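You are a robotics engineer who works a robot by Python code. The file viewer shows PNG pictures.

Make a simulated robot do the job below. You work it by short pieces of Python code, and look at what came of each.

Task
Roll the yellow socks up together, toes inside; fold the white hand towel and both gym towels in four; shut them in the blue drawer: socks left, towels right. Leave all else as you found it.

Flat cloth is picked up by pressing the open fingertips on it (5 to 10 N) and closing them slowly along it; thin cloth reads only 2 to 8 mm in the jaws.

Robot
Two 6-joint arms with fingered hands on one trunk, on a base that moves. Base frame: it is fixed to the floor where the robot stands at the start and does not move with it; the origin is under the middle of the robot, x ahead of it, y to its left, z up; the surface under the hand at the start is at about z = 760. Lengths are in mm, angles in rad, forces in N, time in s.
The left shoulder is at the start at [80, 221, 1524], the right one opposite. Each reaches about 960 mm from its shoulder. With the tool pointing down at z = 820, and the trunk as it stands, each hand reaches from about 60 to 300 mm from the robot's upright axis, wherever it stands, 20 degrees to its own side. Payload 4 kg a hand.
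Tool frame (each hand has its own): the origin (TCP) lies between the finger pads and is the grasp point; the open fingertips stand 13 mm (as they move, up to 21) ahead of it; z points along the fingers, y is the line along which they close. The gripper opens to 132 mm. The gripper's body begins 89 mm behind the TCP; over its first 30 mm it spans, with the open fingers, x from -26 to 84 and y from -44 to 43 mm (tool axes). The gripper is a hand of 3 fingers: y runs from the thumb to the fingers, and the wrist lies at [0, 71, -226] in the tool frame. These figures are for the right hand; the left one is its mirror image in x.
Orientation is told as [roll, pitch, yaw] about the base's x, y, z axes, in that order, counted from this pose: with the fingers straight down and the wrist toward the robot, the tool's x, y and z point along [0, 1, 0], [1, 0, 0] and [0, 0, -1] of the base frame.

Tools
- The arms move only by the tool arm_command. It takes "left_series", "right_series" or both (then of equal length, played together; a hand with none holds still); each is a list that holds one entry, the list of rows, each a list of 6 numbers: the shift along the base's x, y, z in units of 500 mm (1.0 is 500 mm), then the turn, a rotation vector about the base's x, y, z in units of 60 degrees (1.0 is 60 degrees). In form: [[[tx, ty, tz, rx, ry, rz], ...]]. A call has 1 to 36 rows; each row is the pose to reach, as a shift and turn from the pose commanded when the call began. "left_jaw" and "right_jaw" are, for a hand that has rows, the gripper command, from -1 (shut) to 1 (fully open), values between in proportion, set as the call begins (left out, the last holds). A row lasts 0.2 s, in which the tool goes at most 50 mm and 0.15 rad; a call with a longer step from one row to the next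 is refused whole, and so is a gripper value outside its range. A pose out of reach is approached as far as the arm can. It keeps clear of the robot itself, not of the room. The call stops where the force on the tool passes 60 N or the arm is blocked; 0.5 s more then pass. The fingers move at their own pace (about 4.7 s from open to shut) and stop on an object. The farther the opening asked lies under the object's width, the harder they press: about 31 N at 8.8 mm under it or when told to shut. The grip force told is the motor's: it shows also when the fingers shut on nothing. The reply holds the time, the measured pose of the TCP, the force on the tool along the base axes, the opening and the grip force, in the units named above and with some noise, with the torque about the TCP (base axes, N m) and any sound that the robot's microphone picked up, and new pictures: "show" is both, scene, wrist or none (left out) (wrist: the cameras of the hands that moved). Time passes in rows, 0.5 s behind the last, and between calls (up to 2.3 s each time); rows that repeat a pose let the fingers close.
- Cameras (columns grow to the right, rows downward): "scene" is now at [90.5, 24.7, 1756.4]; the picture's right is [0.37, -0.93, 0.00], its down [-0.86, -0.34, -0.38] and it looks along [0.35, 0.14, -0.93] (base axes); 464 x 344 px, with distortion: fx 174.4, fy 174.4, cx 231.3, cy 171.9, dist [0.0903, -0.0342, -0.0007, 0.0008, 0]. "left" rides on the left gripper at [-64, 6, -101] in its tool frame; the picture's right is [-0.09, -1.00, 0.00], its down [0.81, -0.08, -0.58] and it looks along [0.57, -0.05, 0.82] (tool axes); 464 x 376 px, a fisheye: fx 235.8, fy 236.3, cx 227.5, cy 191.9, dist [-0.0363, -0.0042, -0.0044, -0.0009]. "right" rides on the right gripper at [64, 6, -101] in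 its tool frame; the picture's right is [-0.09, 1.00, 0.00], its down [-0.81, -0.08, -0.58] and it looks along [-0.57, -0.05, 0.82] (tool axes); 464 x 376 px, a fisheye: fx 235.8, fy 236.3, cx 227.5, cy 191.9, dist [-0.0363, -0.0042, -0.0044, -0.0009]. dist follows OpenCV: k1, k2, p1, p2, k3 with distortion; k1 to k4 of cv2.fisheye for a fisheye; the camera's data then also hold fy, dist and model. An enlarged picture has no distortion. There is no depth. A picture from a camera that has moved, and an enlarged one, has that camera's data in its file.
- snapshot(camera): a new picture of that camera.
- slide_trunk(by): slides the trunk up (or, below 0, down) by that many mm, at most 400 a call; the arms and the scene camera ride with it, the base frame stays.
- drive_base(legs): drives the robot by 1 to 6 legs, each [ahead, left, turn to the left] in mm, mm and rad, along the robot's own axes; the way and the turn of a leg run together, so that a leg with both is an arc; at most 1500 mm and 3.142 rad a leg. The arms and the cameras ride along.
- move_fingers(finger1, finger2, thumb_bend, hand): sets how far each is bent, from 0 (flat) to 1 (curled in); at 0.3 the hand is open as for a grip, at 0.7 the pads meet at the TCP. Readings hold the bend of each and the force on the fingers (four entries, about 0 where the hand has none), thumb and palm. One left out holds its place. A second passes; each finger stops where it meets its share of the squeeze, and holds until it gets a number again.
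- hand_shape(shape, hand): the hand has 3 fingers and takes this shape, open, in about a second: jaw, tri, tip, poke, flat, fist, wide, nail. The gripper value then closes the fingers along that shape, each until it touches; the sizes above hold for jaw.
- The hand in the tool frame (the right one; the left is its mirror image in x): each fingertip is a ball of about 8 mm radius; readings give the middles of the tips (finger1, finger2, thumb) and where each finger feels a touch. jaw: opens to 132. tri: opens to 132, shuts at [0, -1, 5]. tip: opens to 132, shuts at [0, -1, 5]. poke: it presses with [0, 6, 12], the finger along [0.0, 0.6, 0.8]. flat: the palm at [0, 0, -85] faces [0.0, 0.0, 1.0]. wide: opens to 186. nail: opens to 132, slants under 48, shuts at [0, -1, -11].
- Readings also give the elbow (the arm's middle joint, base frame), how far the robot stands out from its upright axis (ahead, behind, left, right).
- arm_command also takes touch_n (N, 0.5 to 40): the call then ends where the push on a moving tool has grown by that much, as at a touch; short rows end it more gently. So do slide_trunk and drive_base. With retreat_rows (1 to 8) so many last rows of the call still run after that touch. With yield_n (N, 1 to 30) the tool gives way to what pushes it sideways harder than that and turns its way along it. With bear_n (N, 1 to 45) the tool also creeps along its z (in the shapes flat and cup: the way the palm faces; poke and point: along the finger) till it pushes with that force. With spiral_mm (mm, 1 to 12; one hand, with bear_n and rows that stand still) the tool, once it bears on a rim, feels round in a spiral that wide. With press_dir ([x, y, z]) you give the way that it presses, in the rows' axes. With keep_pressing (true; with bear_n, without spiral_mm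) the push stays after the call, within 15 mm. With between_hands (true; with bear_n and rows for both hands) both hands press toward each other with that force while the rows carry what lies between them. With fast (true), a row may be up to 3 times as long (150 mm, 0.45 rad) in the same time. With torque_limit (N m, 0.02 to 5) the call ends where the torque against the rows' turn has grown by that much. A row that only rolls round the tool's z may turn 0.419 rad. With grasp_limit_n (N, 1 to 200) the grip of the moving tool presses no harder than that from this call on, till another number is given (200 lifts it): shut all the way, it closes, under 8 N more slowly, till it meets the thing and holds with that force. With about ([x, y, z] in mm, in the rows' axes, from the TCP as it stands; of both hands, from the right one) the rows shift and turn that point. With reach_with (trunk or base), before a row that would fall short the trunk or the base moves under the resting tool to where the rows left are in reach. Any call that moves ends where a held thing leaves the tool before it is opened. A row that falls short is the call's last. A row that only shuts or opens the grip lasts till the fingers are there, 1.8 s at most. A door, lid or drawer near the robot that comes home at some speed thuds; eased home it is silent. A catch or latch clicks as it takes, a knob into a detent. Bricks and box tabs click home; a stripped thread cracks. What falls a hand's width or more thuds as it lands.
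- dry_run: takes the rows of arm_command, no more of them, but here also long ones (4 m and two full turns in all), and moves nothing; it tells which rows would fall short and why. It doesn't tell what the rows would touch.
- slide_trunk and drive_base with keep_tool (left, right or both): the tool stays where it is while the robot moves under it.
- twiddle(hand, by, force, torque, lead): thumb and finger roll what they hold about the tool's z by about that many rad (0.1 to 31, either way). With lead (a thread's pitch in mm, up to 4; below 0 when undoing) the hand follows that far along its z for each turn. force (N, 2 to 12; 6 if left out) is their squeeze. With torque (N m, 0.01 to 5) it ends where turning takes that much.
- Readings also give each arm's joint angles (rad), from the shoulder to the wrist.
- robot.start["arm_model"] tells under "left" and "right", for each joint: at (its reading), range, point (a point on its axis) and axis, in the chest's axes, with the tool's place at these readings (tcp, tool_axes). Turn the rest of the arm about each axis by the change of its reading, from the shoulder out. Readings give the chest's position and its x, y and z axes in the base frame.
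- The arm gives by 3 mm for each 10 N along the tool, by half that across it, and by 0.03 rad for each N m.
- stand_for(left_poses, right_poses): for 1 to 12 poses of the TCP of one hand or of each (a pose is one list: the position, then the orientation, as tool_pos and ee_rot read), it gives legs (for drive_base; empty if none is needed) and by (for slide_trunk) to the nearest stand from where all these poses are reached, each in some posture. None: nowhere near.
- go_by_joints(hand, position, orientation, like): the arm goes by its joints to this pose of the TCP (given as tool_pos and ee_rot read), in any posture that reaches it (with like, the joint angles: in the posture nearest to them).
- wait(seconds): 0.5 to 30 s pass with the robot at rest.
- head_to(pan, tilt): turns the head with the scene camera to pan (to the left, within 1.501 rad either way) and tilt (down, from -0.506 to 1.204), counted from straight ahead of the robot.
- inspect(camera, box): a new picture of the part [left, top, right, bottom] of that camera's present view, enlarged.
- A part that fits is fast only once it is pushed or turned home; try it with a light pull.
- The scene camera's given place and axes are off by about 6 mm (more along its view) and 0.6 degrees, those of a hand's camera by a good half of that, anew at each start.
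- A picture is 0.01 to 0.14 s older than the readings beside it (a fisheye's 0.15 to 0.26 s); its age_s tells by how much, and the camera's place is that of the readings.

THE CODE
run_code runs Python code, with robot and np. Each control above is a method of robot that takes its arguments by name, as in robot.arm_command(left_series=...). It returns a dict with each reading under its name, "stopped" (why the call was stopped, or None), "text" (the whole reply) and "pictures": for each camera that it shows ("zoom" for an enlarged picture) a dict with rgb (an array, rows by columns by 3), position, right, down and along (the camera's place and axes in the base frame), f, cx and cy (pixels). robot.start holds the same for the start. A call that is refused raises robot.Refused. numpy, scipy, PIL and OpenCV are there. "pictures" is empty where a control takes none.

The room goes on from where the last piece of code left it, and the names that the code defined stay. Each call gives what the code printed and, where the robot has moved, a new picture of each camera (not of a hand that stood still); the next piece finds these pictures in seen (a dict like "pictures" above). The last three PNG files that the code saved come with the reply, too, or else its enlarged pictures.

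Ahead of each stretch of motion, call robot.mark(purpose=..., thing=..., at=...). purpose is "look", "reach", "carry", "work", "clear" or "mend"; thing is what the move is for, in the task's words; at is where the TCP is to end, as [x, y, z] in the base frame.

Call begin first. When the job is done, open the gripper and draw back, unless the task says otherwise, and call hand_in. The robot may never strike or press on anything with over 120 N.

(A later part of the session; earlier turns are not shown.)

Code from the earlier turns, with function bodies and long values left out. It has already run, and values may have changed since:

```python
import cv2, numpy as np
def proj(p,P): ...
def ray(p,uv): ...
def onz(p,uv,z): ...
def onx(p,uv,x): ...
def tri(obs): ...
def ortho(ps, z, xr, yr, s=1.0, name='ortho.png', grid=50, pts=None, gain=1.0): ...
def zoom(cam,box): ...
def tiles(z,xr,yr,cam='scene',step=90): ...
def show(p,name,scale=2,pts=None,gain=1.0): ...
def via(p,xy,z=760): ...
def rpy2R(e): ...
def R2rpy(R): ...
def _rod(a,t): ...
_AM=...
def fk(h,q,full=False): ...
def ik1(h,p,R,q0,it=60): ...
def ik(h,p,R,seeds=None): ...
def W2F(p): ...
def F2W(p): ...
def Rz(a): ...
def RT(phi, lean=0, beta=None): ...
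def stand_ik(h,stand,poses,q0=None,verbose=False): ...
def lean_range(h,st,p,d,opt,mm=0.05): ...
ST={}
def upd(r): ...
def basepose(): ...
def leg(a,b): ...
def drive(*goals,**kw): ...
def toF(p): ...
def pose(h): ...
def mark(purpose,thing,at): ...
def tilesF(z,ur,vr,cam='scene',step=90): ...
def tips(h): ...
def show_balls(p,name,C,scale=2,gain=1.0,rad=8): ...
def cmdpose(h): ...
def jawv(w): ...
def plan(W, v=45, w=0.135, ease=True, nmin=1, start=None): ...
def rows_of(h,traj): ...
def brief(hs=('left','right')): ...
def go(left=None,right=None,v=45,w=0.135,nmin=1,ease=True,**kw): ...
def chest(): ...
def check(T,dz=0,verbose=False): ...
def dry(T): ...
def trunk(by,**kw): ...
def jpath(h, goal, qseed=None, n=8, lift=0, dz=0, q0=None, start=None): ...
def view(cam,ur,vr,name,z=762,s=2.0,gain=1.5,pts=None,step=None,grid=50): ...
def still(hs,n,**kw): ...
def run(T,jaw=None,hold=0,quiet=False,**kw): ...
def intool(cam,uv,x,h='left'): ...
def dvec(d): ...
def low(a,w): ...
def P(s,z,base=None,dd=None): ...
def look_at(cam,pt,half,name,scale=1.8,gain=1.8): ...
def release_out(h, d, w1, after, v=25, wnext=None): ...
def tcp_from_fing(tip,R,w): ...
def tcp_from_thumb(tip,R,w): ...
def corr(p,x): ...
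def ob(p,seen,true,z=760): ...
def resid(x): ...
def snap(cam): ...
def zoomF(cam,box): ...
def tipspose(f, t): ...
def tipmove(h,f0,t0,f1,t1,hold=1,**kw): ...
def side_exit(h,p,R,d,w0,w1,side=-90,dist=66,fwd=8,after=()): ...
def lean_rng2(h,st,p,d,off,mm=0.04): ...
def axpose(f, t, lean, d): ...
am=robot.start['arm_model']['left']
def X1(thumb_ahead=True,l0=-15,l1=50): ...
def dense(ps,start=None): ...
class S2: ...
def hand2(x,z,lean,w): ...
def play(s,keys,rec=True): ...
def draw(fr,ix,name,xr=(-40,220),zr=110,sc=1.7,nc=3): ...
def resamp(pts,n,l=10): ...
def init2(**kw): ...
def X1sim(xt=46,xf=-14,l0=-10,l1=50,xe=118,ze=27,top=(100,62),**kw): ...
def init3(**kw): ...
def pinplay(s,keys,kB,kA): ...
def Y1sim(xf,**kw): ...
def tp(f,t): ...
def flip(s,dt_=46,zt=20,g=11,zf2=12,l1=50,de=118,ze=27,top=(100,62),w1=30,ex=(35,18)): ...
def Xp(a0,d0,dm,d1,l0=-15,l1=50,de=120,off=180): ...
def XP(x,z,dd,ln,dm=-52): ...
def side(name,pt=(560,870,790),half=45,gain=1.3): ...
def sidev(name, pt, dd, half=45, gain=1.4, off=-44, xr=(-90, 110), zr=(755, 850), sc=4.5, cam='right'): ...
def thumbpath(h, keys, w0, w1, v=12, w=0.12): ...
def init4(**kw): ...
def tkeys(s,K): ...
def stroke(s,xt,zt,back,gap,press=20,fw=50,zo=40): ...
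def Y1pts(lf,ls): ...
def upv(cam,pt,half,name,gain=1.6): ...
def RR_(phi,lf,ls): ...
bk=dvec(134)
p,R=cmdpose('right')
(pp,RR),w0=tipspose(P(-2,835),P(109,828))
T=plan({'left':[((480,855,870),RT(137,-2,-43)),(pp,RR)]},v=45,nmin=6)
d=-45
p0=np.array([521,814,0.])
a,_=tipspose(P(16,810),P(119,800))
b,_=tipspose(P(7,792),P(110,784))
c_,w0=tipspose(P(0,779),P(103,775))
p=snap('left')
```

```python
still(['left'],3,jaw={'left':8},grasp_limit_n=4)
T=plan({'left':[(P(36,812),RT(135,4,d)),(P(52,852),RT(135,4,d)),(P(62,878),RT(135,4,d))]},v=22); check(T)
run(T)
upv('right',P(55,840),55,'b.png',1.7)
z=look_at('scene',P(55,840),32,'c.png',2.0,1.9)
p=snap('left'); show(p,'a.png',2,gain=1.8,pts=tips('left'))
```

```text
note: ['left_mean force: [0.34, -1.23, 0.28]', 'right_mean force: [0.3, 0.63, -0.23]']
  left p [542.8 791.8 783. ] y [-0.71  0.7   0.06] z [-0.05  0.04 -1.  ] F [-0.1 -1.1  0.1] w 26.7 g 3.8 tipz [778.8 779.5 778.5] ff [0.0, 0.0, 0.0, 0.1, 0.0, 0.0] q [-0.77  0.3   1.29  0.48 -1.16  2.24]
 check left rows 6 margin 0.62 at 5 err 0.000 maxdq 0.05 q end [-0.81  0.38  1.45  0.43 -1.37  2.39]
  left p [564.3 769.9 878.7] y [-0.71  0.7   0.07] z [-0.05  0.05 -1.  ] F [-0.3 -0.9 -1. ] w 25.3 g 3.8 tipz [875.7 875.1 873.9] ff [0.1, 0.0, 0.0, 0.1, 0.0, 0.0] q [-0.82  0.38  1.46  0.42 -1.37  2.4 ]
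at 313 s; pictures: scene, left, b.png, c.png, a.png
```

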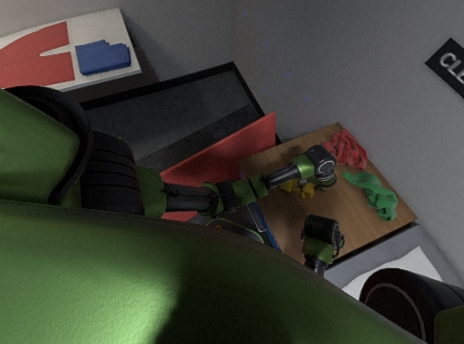

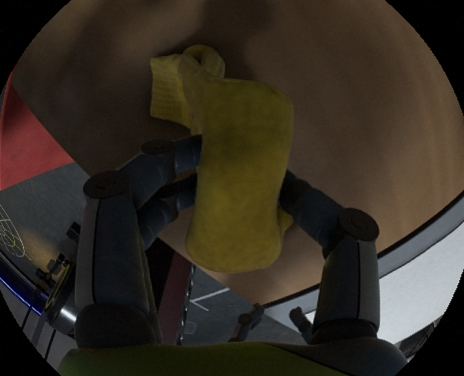

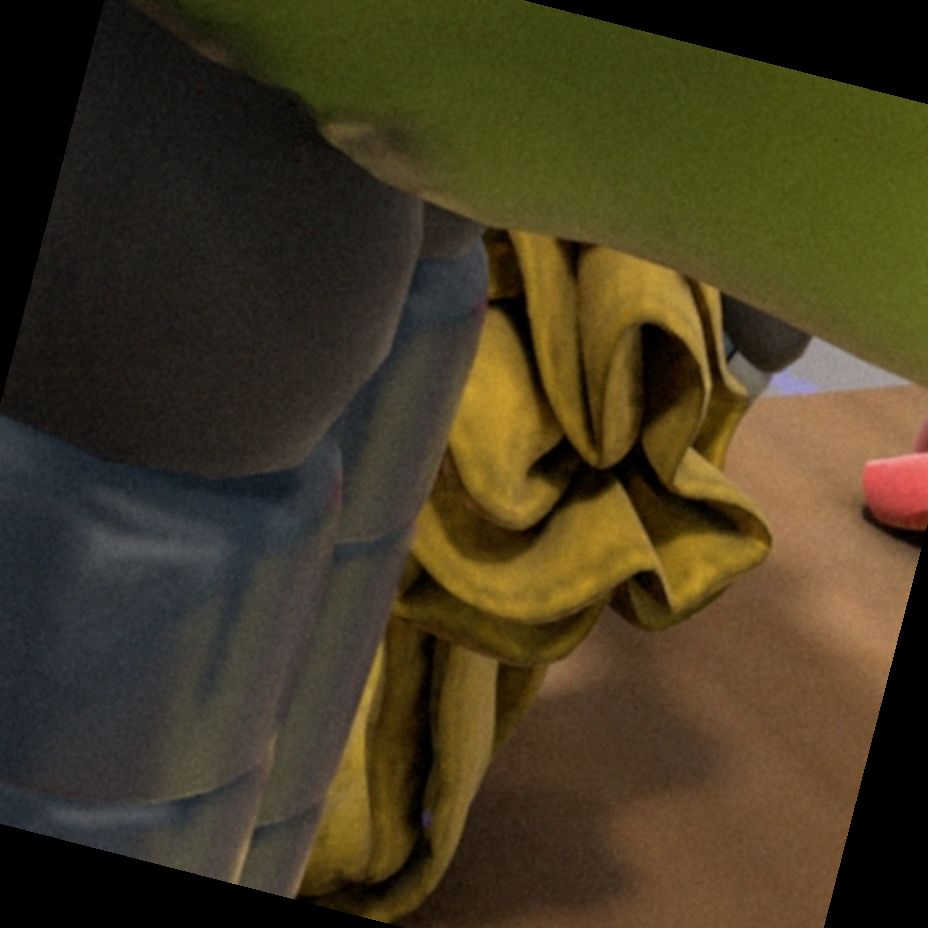

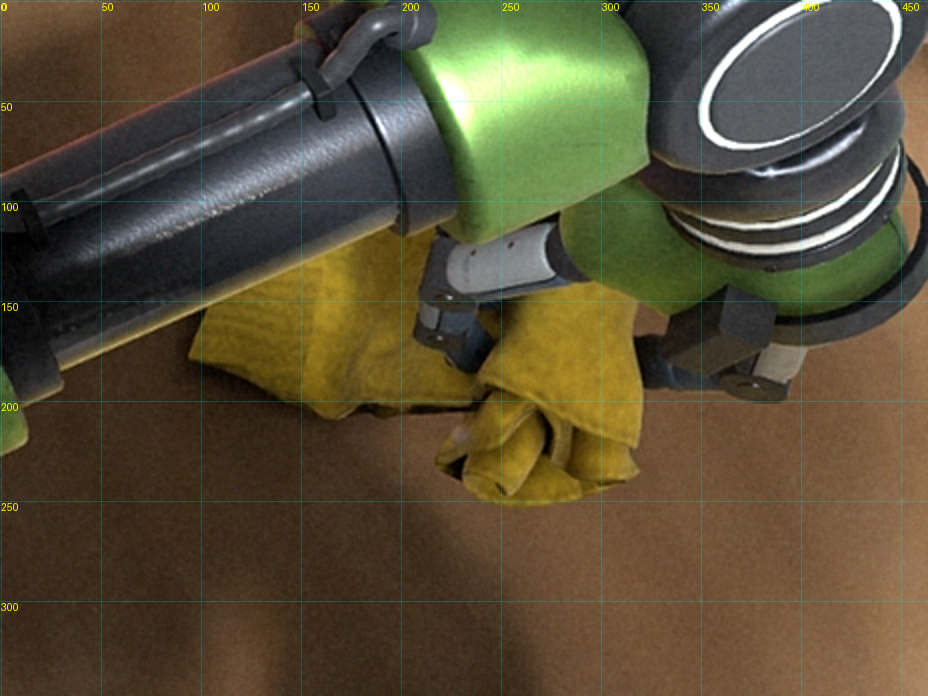

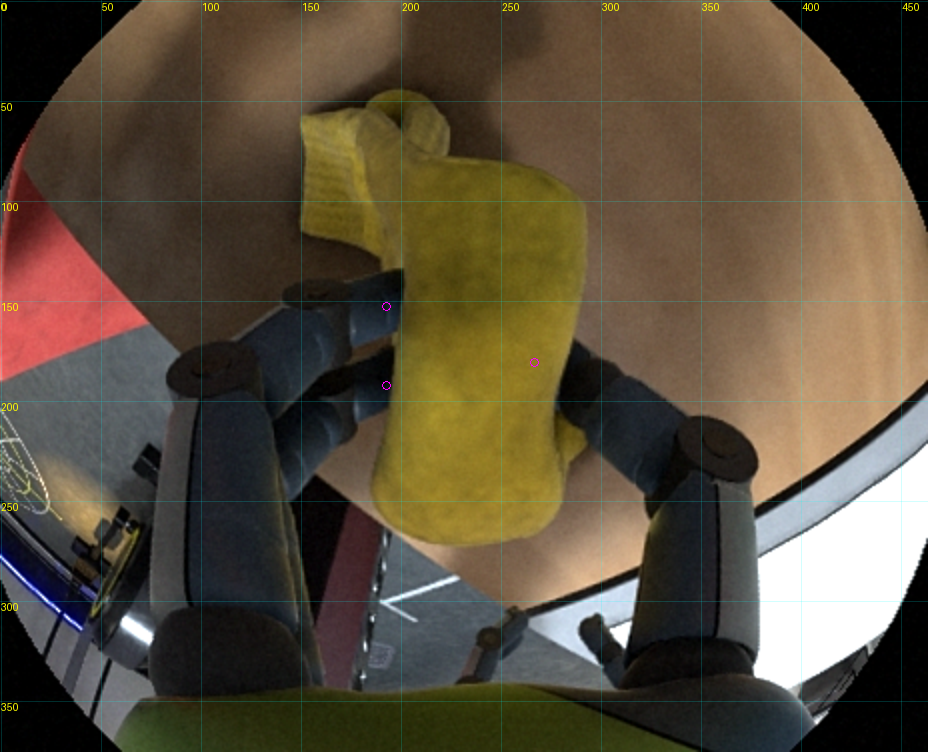

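```python
T=plan({'left':[(P(72,905),RT(135,8,d))]},v=18); run(T)
z=look_at('scene',P(55,830),32,'c.png',2.0,1.9)
p=snap('left'); show(p,'a.png',2,gain=1.8,pts=tips('left'))
upv('right',P(50,790),45,'b.png',1.7)
```

```text
left p [571.3 762.6 906. ] y [-0.7   0.7   0.14] z [-0.1   0.1  -0.99] F [-0.4 -0.6 -0.9] w 25.3 g 4.1 tipz [904.3 903.7 901.2] ff [0.1, 0.0, 0.0, 0.1, 0.0, 0.0] q [-0.85  0.44  1.44  0.36 -1.46  2.46]
at 316 s; pictures: scene, left, c.png, a.png, b.png
```

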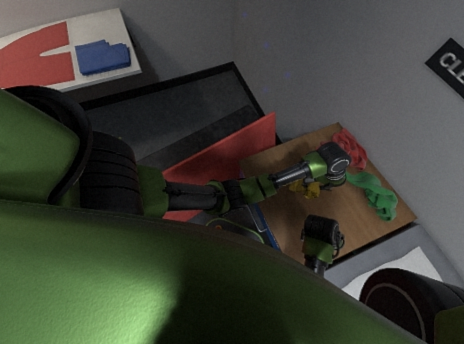

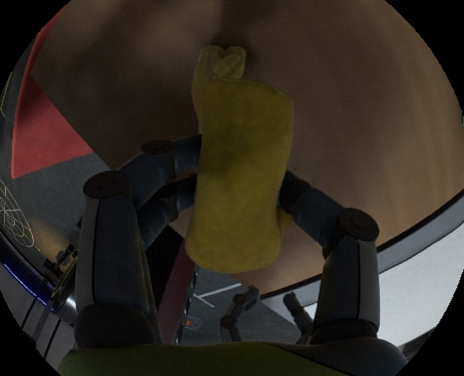

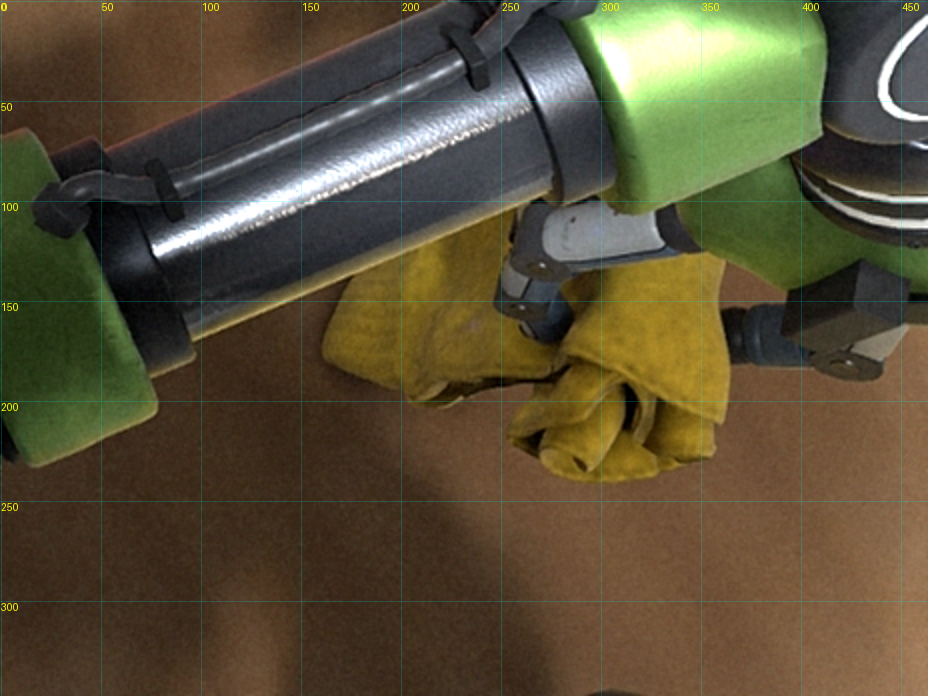

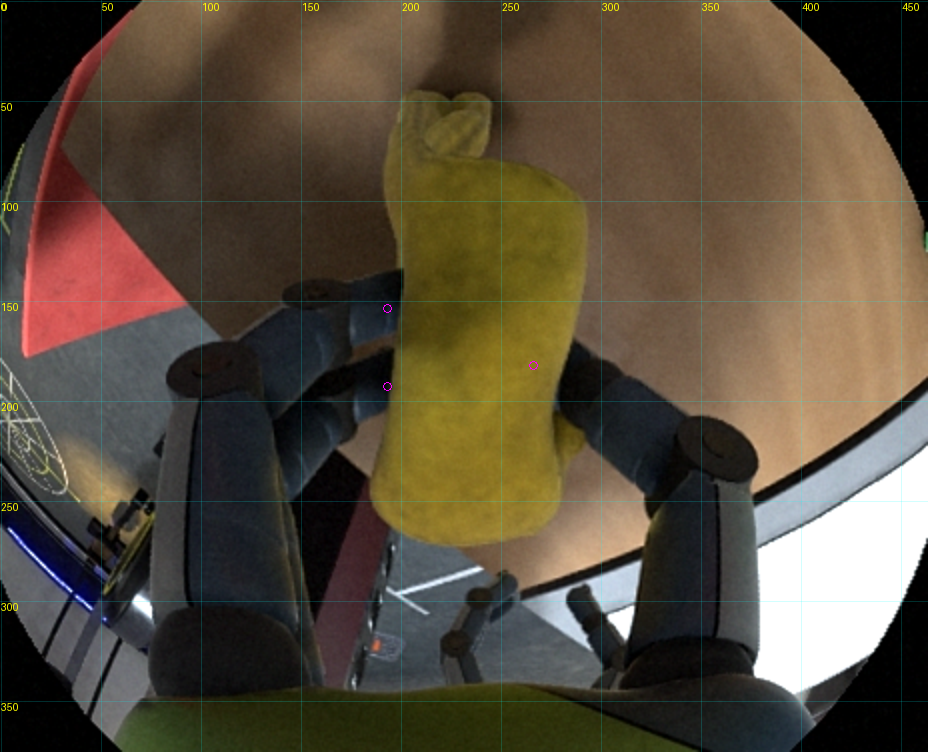

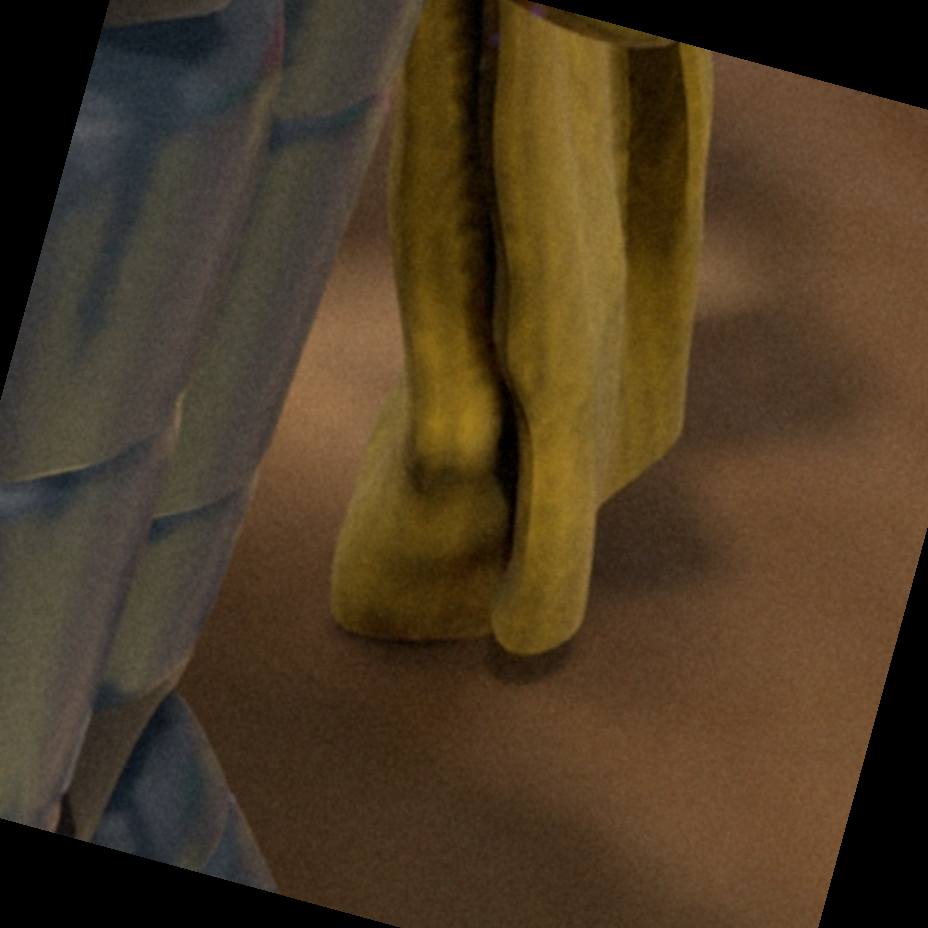

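```python
T=plan({'left':[(P(56,889),RT(135,12,d)),(P(20,868),RT(135,22,d)),(P(-16,832),RT(135,35,d)),(P(-38,797),RT(135,45,d))]},v=20,w=.1); check(T)
run(T)
z=look_at('scene',P(-20,785),32,'c.png',2.0,1.9)
p=snap('left'); show(p,'a.png',2,gain=1.9,pts=tips('left'))
upv('right',P(-15,785),45,'b.png',1.7)
```

```text
check left rows 9 margin 0.44 at 5 err 0.000 maxdq 0.13 q end [-0.89  0.55  0.88 -0.05 -1.5   2.46]
  left p [493.2 841.3 797.8] y [-0.5   0.5   0.71] z [-0.5   0.51 -0.7 ] F [-2.1  0.6 -1.6] w 25.2 g 3.4 tipz [807.3 808.2 782.9] ff [0.1, 0.0, 0.0, 0.0, 0.0, 0.1] q [-0.9   0.55  0.89 -0.06 -1.51  2.47]
at 318 s; pictures: scene, left, c.png, a.png, b.png
```

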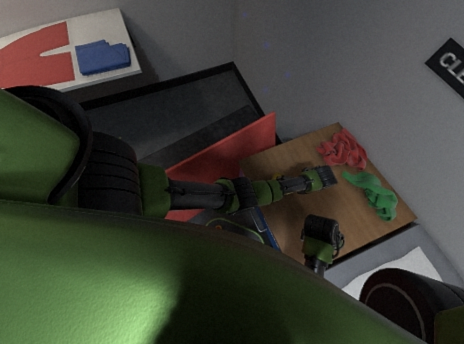

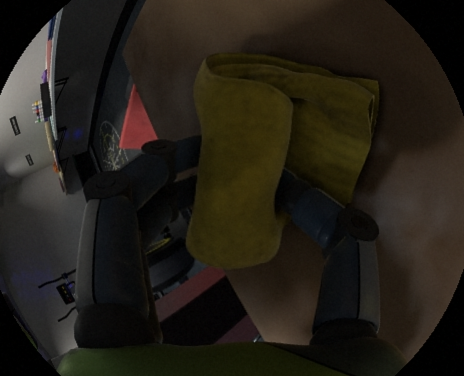

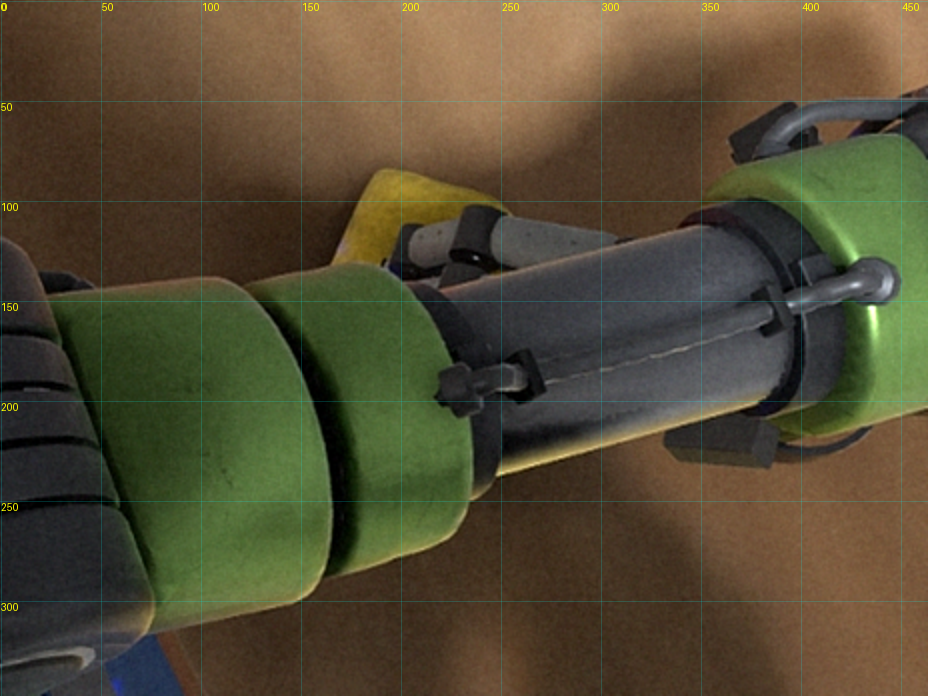

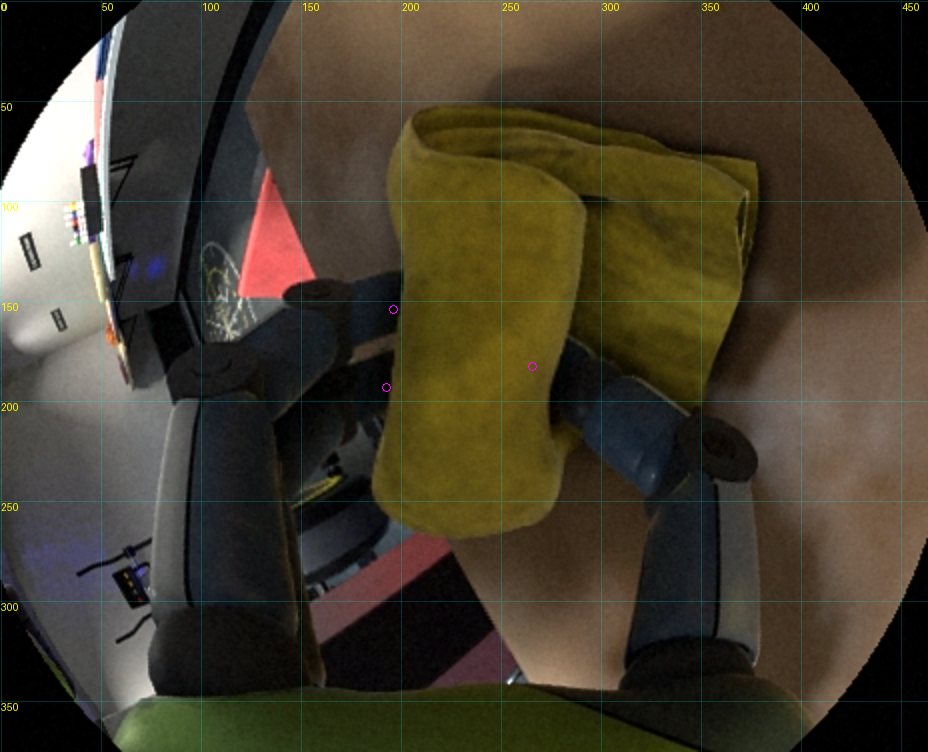

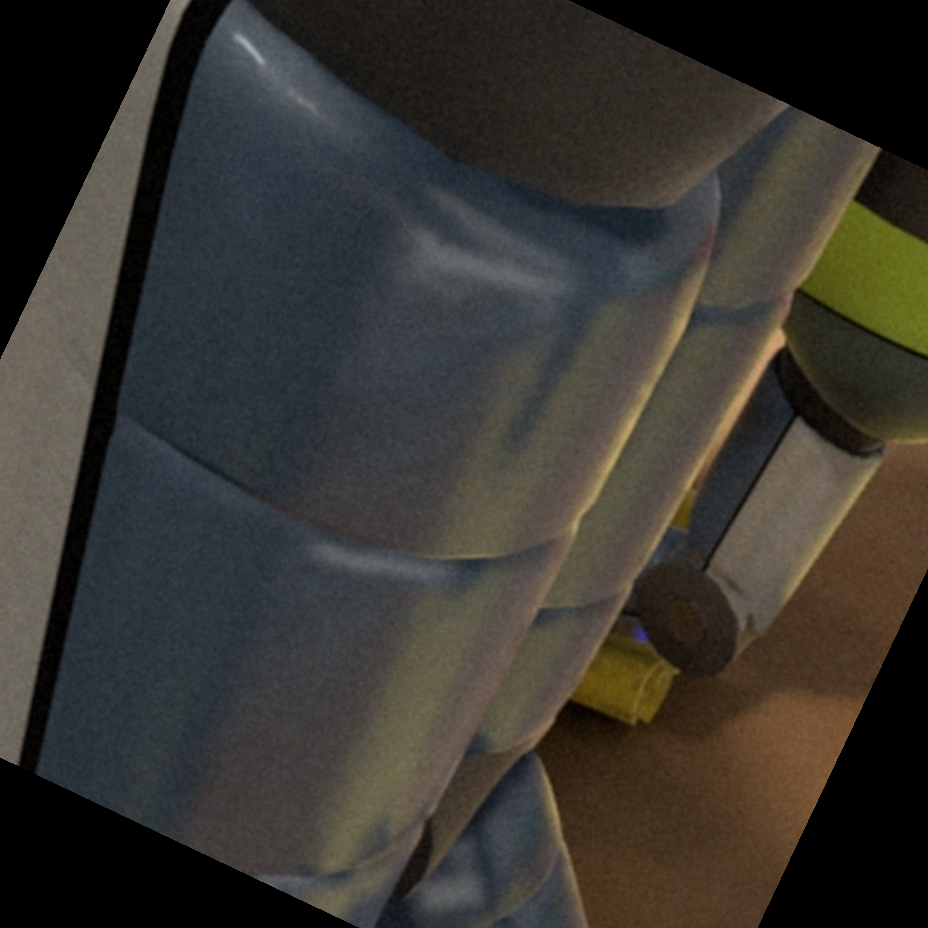

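```python
mark('clear','yellow socks (the roll)',P(-20,860))
tp_=tips('left'); fm=(tp_[0]+tp_[1])/2; s_=lambda q:(float((q-p0)@dvec(d)),float(q[2]-761)); print(s_(fm),s_(tp_[2]))
F_=[(-54,47),(-53,47),(-52,47.5),(-50,48),(-48,49),(-46,51),(-45,54)]; T_=[(-14,22),(-7,22.5),(0,23),(8,24),(16,26),(24,30),(32,37)]
rows=[tipspose(P(f[0],761+f[1]),P(t[0],761+t[1])) for f,t in zip(F_,T_)]; print([round(w) for _,w in rows])
T={'left':[r for r,_ in rows]}; last=T['left'][-1]
T['left']+=plan({'left':[(P(-6,840),RT(135,6,d)),(P(-20,880),RT(135,-4,d))]},v=22,start={'left':last})['left']; check(T)
run(T,jaw={'left':63})
view('scene',(400,620),(720,940),'a.png',z=780,s=3.8,gain=1.7)
p=snap('left'); show(p,'b.png',2,gain=1.9,pts=tips('left'))
z=look_at('left',P(-30,780),60,'c.png',2.0,1.9)
```

```text
(-55.637258142019654, 46.738650632374856) (-27.303396693907146, 21.87345218251039)
[31, 36, 41, 47, 52, 57, 63]
 check left rows 12 margin 0.54 at 0 err 0.000 maxdq 0.27 q end [-0.63  0.18  1.71  0.61 -1.41  2.25]
Traceback (most recent call last):
  File "code135", line 8, in <module>
    run(T,jaw={'left':63})
    ~~~^^^^^^^^^^^^^^^^^^^
  File "code22", line 9, in run
    r=upd(robot.arm_command(**a,**kw)); LOG.append(r['text'])
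          ~~~~~~~~~~~~~~~~~^^^^^^^^^^
Refused: row 1 steps farther than a row can; nothing moved
at 318 s; pictures: scene
```

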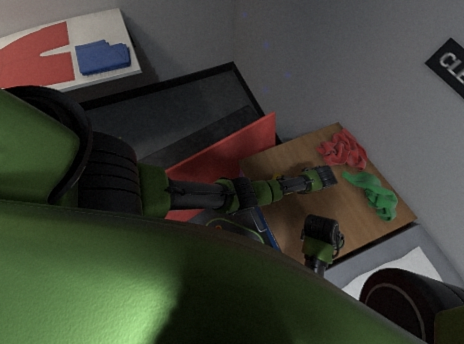

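```python
F_=[(-56.5,49),(-56,49),(-55,49),(-54,49.5),(-52,50),(-50,52),(-48,55)]; T_=[(-20,21),(-13,21.5),(-5,22),(2,23),(10,25),(18,29),(27,36)]
rows=[tipspose(P(f[0],761+f[1]),P(t[0],761+t[1])) for f,t in zip(F_,T_)]; print([round(w) for _,w in rows])
T={'left':[r for r,_ in rows]}; last=T['left'][-1]
T['left']+=plan({'left':[(P(-8,840),RT(135,6,d)),(P(-20,880),RT(135,-4,d))]},v=22,start={'left':last})['left']; check(T)
run(T,jaw={'left':62})
view('scene',(400,620),(720,940),'a.png',z=780,s=3.8,gain=1.7)
p=snap('left'); show(p,'b.png',2,gain=1.9,pts=tips('left'))
z=look_at('left',P(-30,780),60,'c.png',2.0,1.9)
```

```text
[30, 35, 41, 46, 51, 56, 61]
 check left rows 12 margin 0.51 at 0 err 0.000 maxdq 0.17 q end [-0.63  0.18  1.71  0.61 -1.41  2.25]
  left p [505.7 827.7 880.8] y [-0.7   0.71 -0.06] z [ 0.04 -0.04 -1.  ] F [ 0.2 -1.7 -0.7] w 61.9 g 0.1 tipz [873.3 874.2 879.4] ff [0.1, 0.0, 0.0, 0.0, 0.0, 0.0] q [-0.64  0.18  1.72  0.6  -1.42  2.26]
at 321 s; pictures: scene, left, a.png, b.png, c.png
```

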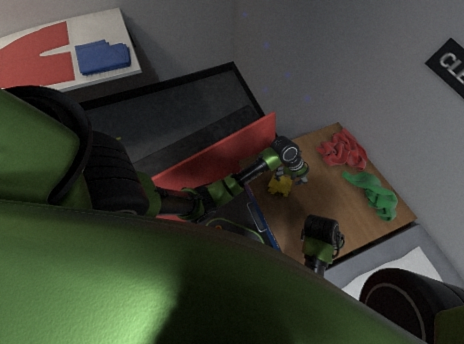

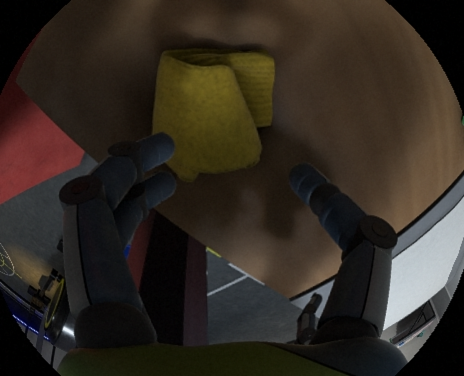

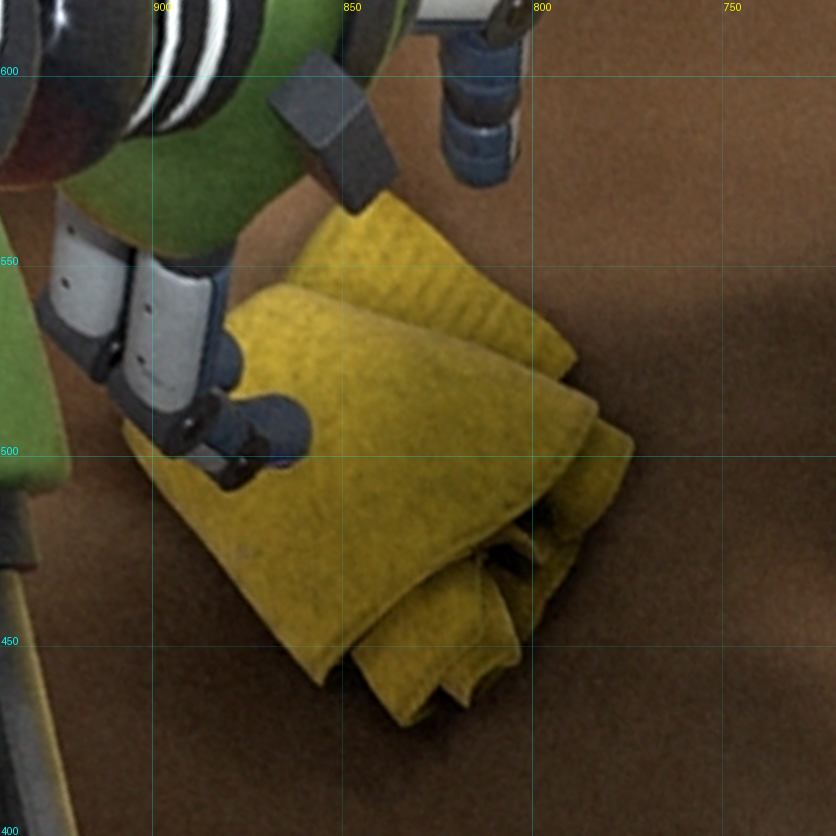

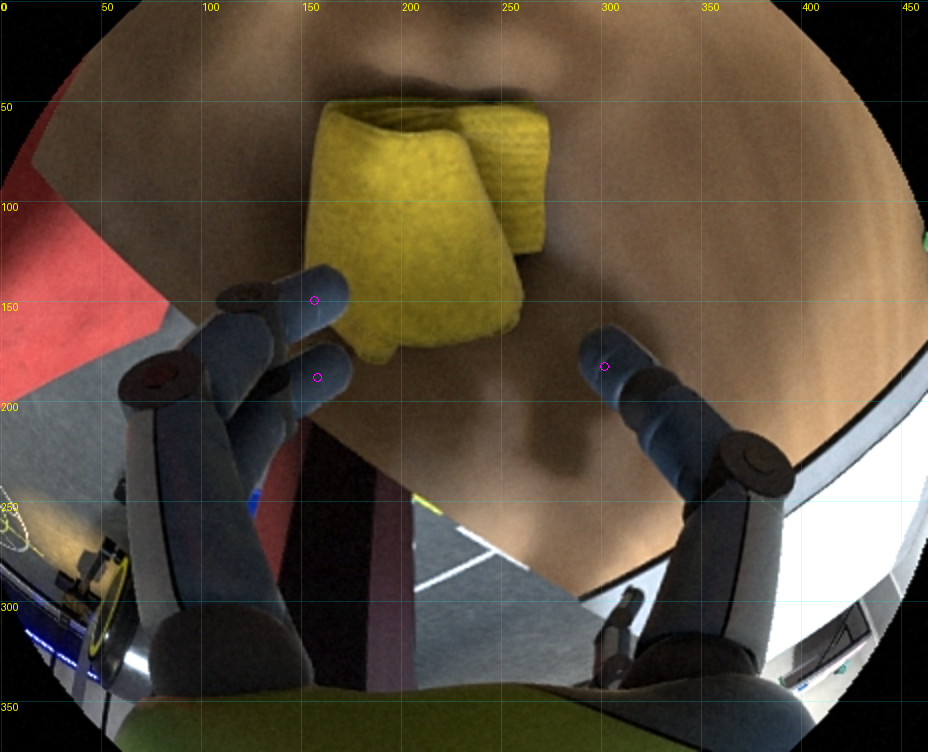

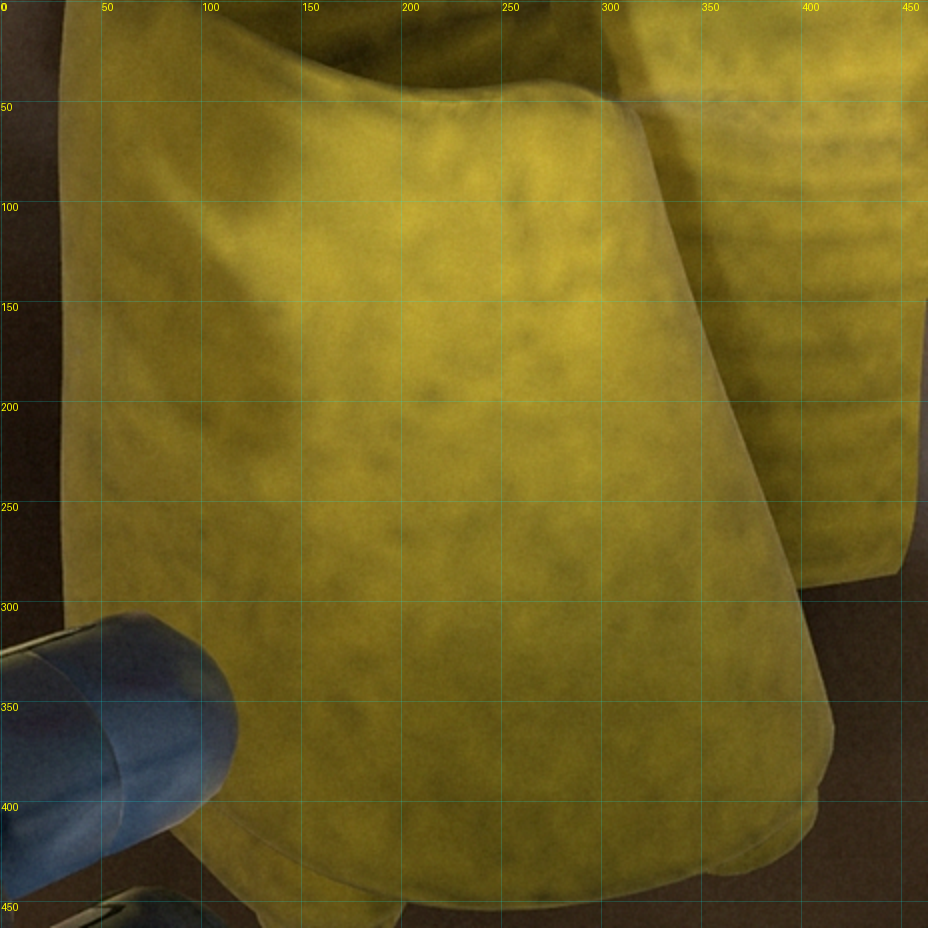

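```python
brief()
z=look_at('scene',(900,880,790),22,'a.png',2.0,1.7)
z=look_at('scene',(900,640,790),24,'b.png',2.0,1.7)
p=snap('scene'); show(p,'c.png',2,gain=1.4)
print({k:ST[k] for k in ST if 'stand' in k or 'head' in k or 'base' in k})
```

```text
left p [505.7 827.7 880.8] y [-0.7   0.71 -0.06] z [ 0.04 -0.04 -1.  ] F [ 0.2 -1.7 -0.7] w 61.9 g 0.1 tipz [873.3 874.2 879.4] ff [0.1, 0.0, 0.0, 0.0, 0.0, 0.0] q [-0.64  0.18  1.72  0.6  -1.42  2.26]
  right p [474.4 575.9 859.9] y [-0.77  0.64  0.  ] z [-0.  0. -1.] F [-0.5  0.7  0.1] w 32.6 g 0.0 tipz [854.7 854.6 855.9] ff [0.1, 0.0, 0.0, 0.0, 0.0, 0.0] q [-0.07 -0.66  2.38 -0.7  -1.68 -1.68]
{'robot x, y, heading': [-6.6, 618.9, 0.987], 'stands out': [520.0, 290.0, 320.0, 350.0], 'head pan, tilt': [0.379, 1.182]}
at 321 s; pictures: a.png, b.png, c.png
```

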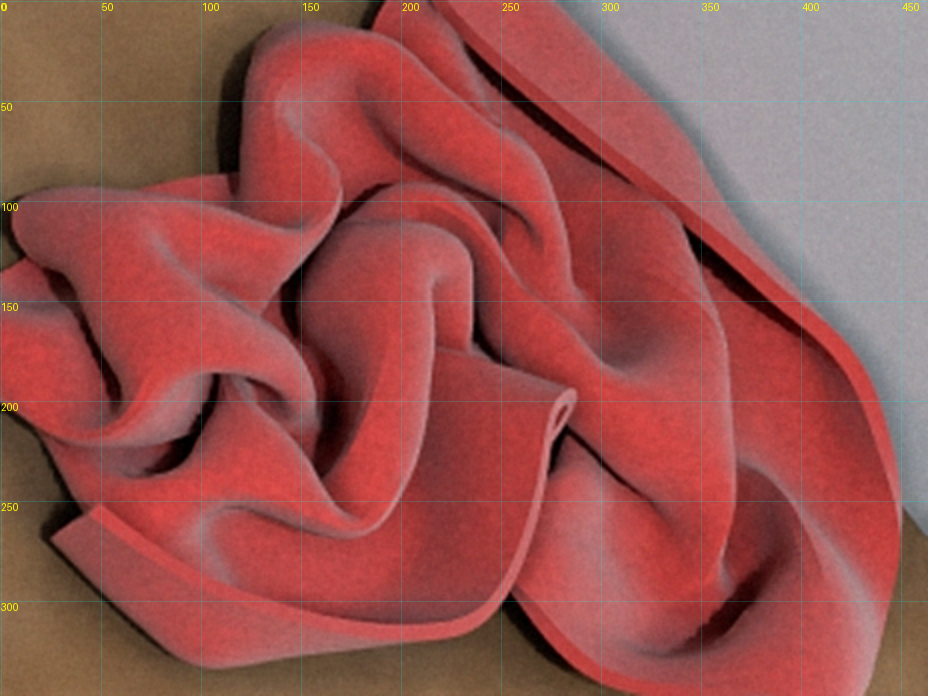

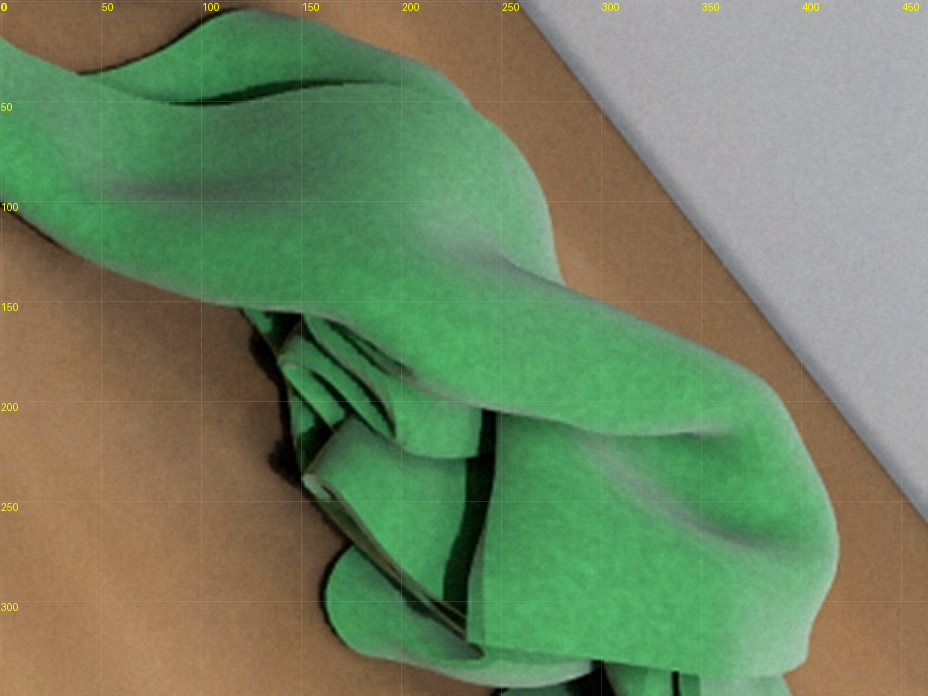

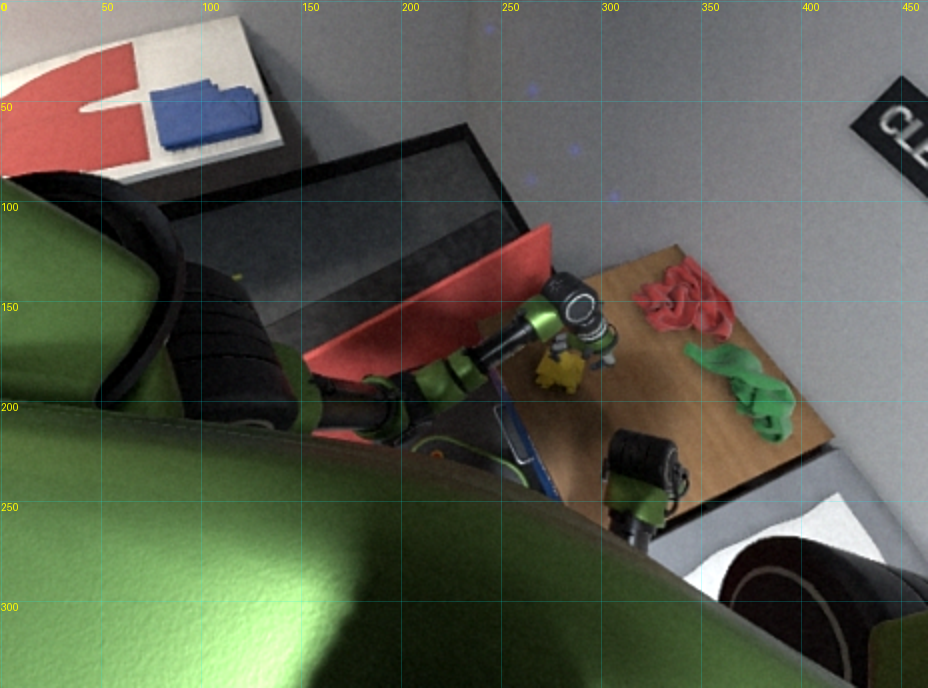

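```python
PS_RED1=view('scene',(740,1040),(730,1060),'a.png',z=785,s=2.8,gain=1.6,step=35)
PS_GRN1=view('scene',(760,1040),(470,810),'b.png',z=785,s=2.8,gain=1.6,step=35)
HND1=look_at('scene',(335,760,670),30,'c.png',2.0,2.0)
```

```text
at 321 s; pictures: a.png, b.png, c.png
```

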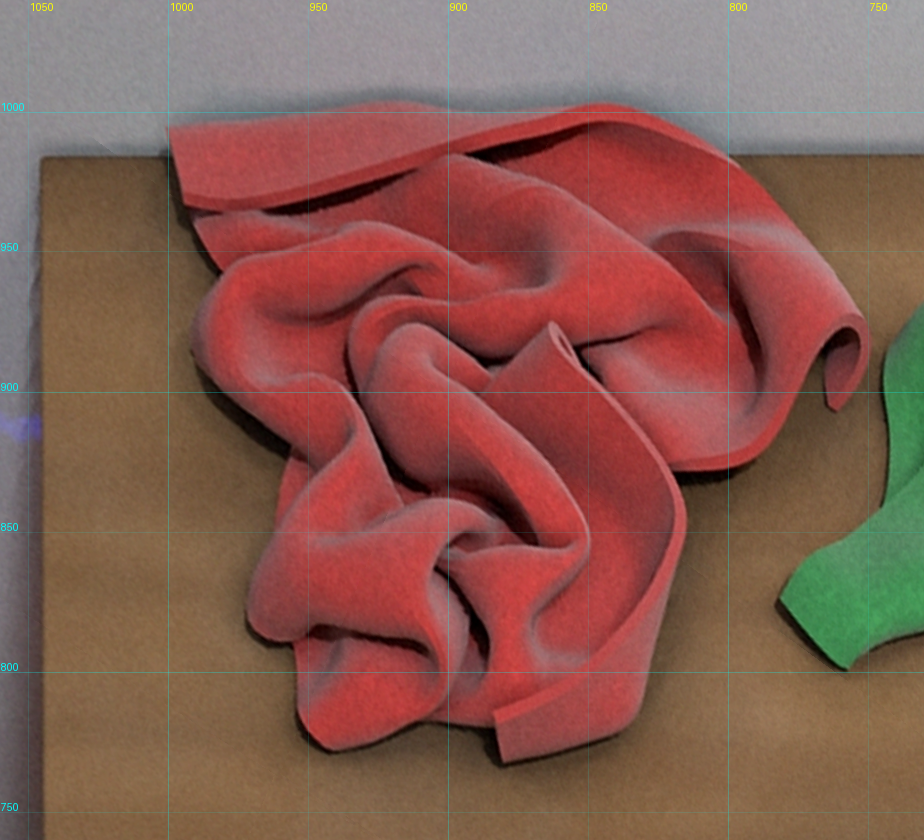

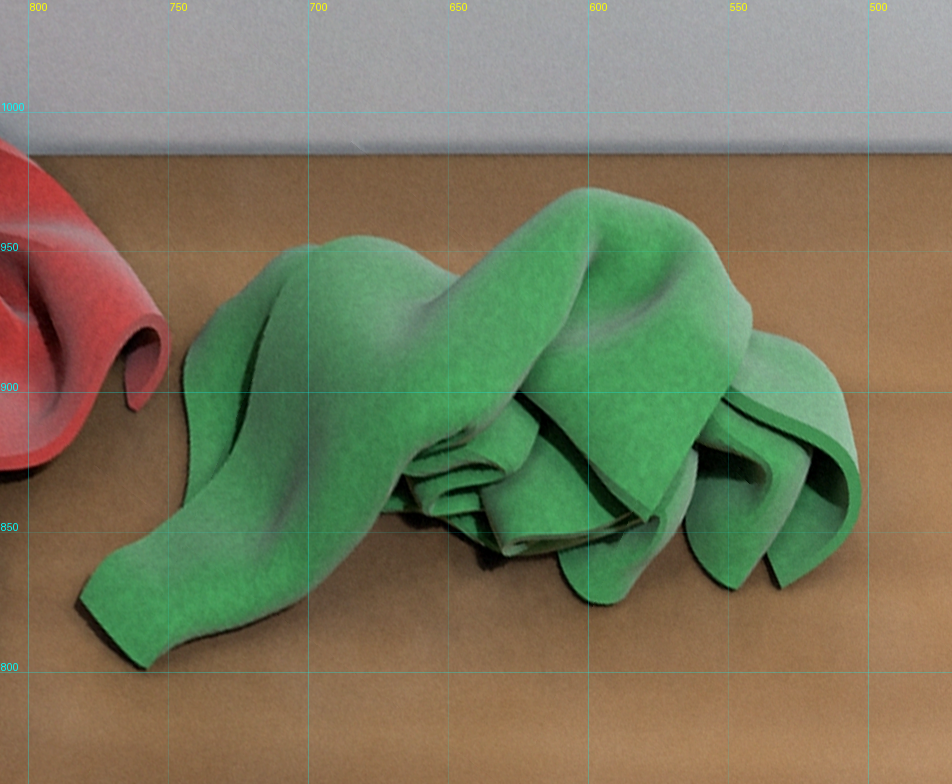

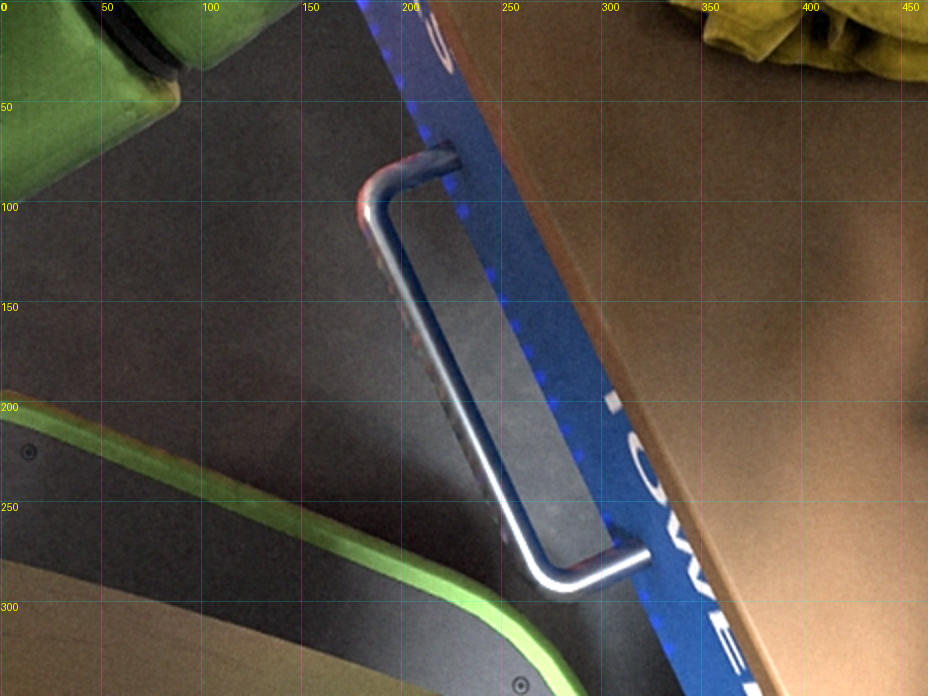

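```python
def fold_arc(x0,x1,z0=778,z1=800,hk=0.42,n=7):
    L=abs(x1-x0); out=[]
    for s in np.linspace(0,1,n)[1:]:
        x=x0+(x1-x0)*s; z=z0+(z1-z0)*s+hk*L*(1-abs(2*s-1)**1.5); out.append((s,x,z))
    return out
for ax,zc in ((200,1391),(200,1300),(250,1391),(150,1330),(250,1460)):
  for name,phis in (('along0',(0,0)),('lat',(90,90)),('diag',(45,-45)),('diag2',(45,135))):
    o=[]
    for h,v,phi in (('left',345,phis[0]),('right',-485,phis[1])):
        ps=[(np.array([900,v,820.]),RT(phi)),(np.array([900,v,776.]),RT(phi))]+[(np.array([x,v,z]),RT(phi,55*min(1,s*1.3),180)) for s,x,z in fold_arc(900,430)]
        D=[ps[0]]+plan({h:ps[1:]},start={h:ps[0]},v=40)[h]
        m,qs=stand_ik(h,(ax,-70,0,zc),D); o.append((round(float(m),2),len(qs),len(D)))
    print(ax,zc,name,o)
```

```text
200 1391 along0 [(-1.0, 0, 19), (-1.0, 0, 19)]
200 1391 lat [(-1.0, 0, 19), (-1.0, 0, 19)]
200 1391 diag [(-1.0, 0, 19), (-1.0, 0, 19)]
200 1391 diag2 [(-1.0, 0, 19), (-0.05, 11, 19)]
200 1300 along0 [(-1.0, 0, 19), (-1.0, 0, 19)]
200 1300 lat [(-1.0, 0, 19), (-0.04, 12, 19)]
200 1300 diag [(-1.0, 0, 19), (-1.0, 0, 19)]
200 1300 diag2 [(-1.0, 0, 19), (-0.17, 12, 19)]
250 1391 along0 [(-1.0, 0, 19), (-1.0, 0, 19)]
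250 1391 lat [(-1.0, 0, 19), (-0.06, 14, 19)]
250 1391 diag [(-1.0, 0, 19), (-1.0, 0, 19)]
250 1391 diag2 [(-1.0, 0, 19), (-0.35, 11, 19)]
150 1330 along0 [(-1.0, 0, 19), (-1.0, 0, 19)]
150 1330 lat [(-1.0, 0, 19), (-1.0, 0, 19)]
150 1330 diag [(-1.0, 0, 19), (-1.0, 0, 19)]
150 1330 diag2 [(-1.0, 0, 19), (-0.35, 13, 19)]
250 1460 along0 [(-1.0, 0, 19), (-1.0, 0, 19)]
250 1460 lat [(-1.0, 0, 19), (-0.32, 1, 19)]
250 1460 diag [(-1.0, 0, 19), (-1.0, 0, 19)]
250 1460 diag2 [(-1.0, 0, 19), (-0.11, 10, 19)]
at 321 s; pictures: none, as the robot has not moved
```

```python
print(robot.start['chest position'], np.round(_AM['left']['pt'],0) if 'pt' in _AM['left'] else _AM['left'].keys())
print(np.round(am['point']),np.round(am['axis'],2),am['at'],am['tcp'])
def reach_line(h,zc,v,z,R,xs=range(150,950,25)):
    s=''
    for x in xs:
        m,qs=stand_ik(h,(0,0,0,zc),[(np.array([x,v,z],float),R)])
        s+='.' if m<0 else ('o' if m<0.12 else '#')
    return s
print(' '*26+''.join(('%d'%(x//100) if x%100==0 else ' ') for x in range(150,950,25)))
for zc in (1150,1260,1380):
    for phi,ln in ((90,0),(90,25),(0,0),(0,25),(135,0),(135,25)):
        print('%5d phi %4d lean %3d     '%(zc,phi,ln)+reach_line('left',zc,415,776,RT(phi,ln,180)))
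```

```text
[4.5, 2.3, 1523.6] [[  75.  218.  104.]
 [  76.  219.    1.]
 [ 114.  246. -101.]
 [ 233.  332. -323.]
 [ 312.  390. -384.]
 [ 496.  523. -434.]
 [ 452.  523. -488.]]
[[  75.  218.  104.]
 [  76.  219.    1.]
 [ 114.  246. -101.]
 [ 233.  332. -323.]
 [ 312.  390. -384.]
 [ 496.  523. -434.]
 [ 452.  523. -488.]] [[-0.   -0.    1.  ]
 [ 0.59 -0.81  0.  ]
 [ 0.    0.    0.  ]
 [ 0.59 -0.81  0.  ]
 [-0.79 -0.57  0.22]
 [ 0.47 -0.79 -0.39]
 [ 0.64 -0.    0.77]] [0.62605, 0.43563, 0.0, 0.91211, -0.41085, -1.9141, -0.65083] [426.9, 523.2, -660.2]
                            2   3   4   5   6   7   8   9 
 1150 phi   90 lean   0     ......................o#........
 1150 phi   90 lean  25     ...................ooo#####.....
 1150 phi    0 lean   0     ................................
 1150 phi    0 lean  25     .........................o......
 1150 phi  135 lean   0     ..............ooo#########......
 1150 phi  135 lean  25     .......oo####################...
 1260 phi   90 lean   0     ...................oo#..........
 1260 phi   90 lean  25     .............oooo#########......
 1260 phi    0 lean   0     ................................
 1260 phi    0 lean  25     .....................oo##.......
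 1260 phi  135 lean   0     .......ooo###############.......
 1260 phi  135 lean  25     .....oo####################.....
 1380 phi   90 lean   0     ............ooo#####............
 1380 phi   90 lean  25     .......ooo#############.........
 1380 phi    0 lean   0     .................o..............
 1380 phi    0 lean  25     ########ooooooo#######..........
 1380 phi  135 lean   0     .ooo##################..........
 1380 phi  135 lean  25     ...oo###################........
at 321 s; pictures: none, as the robot has not moved
```

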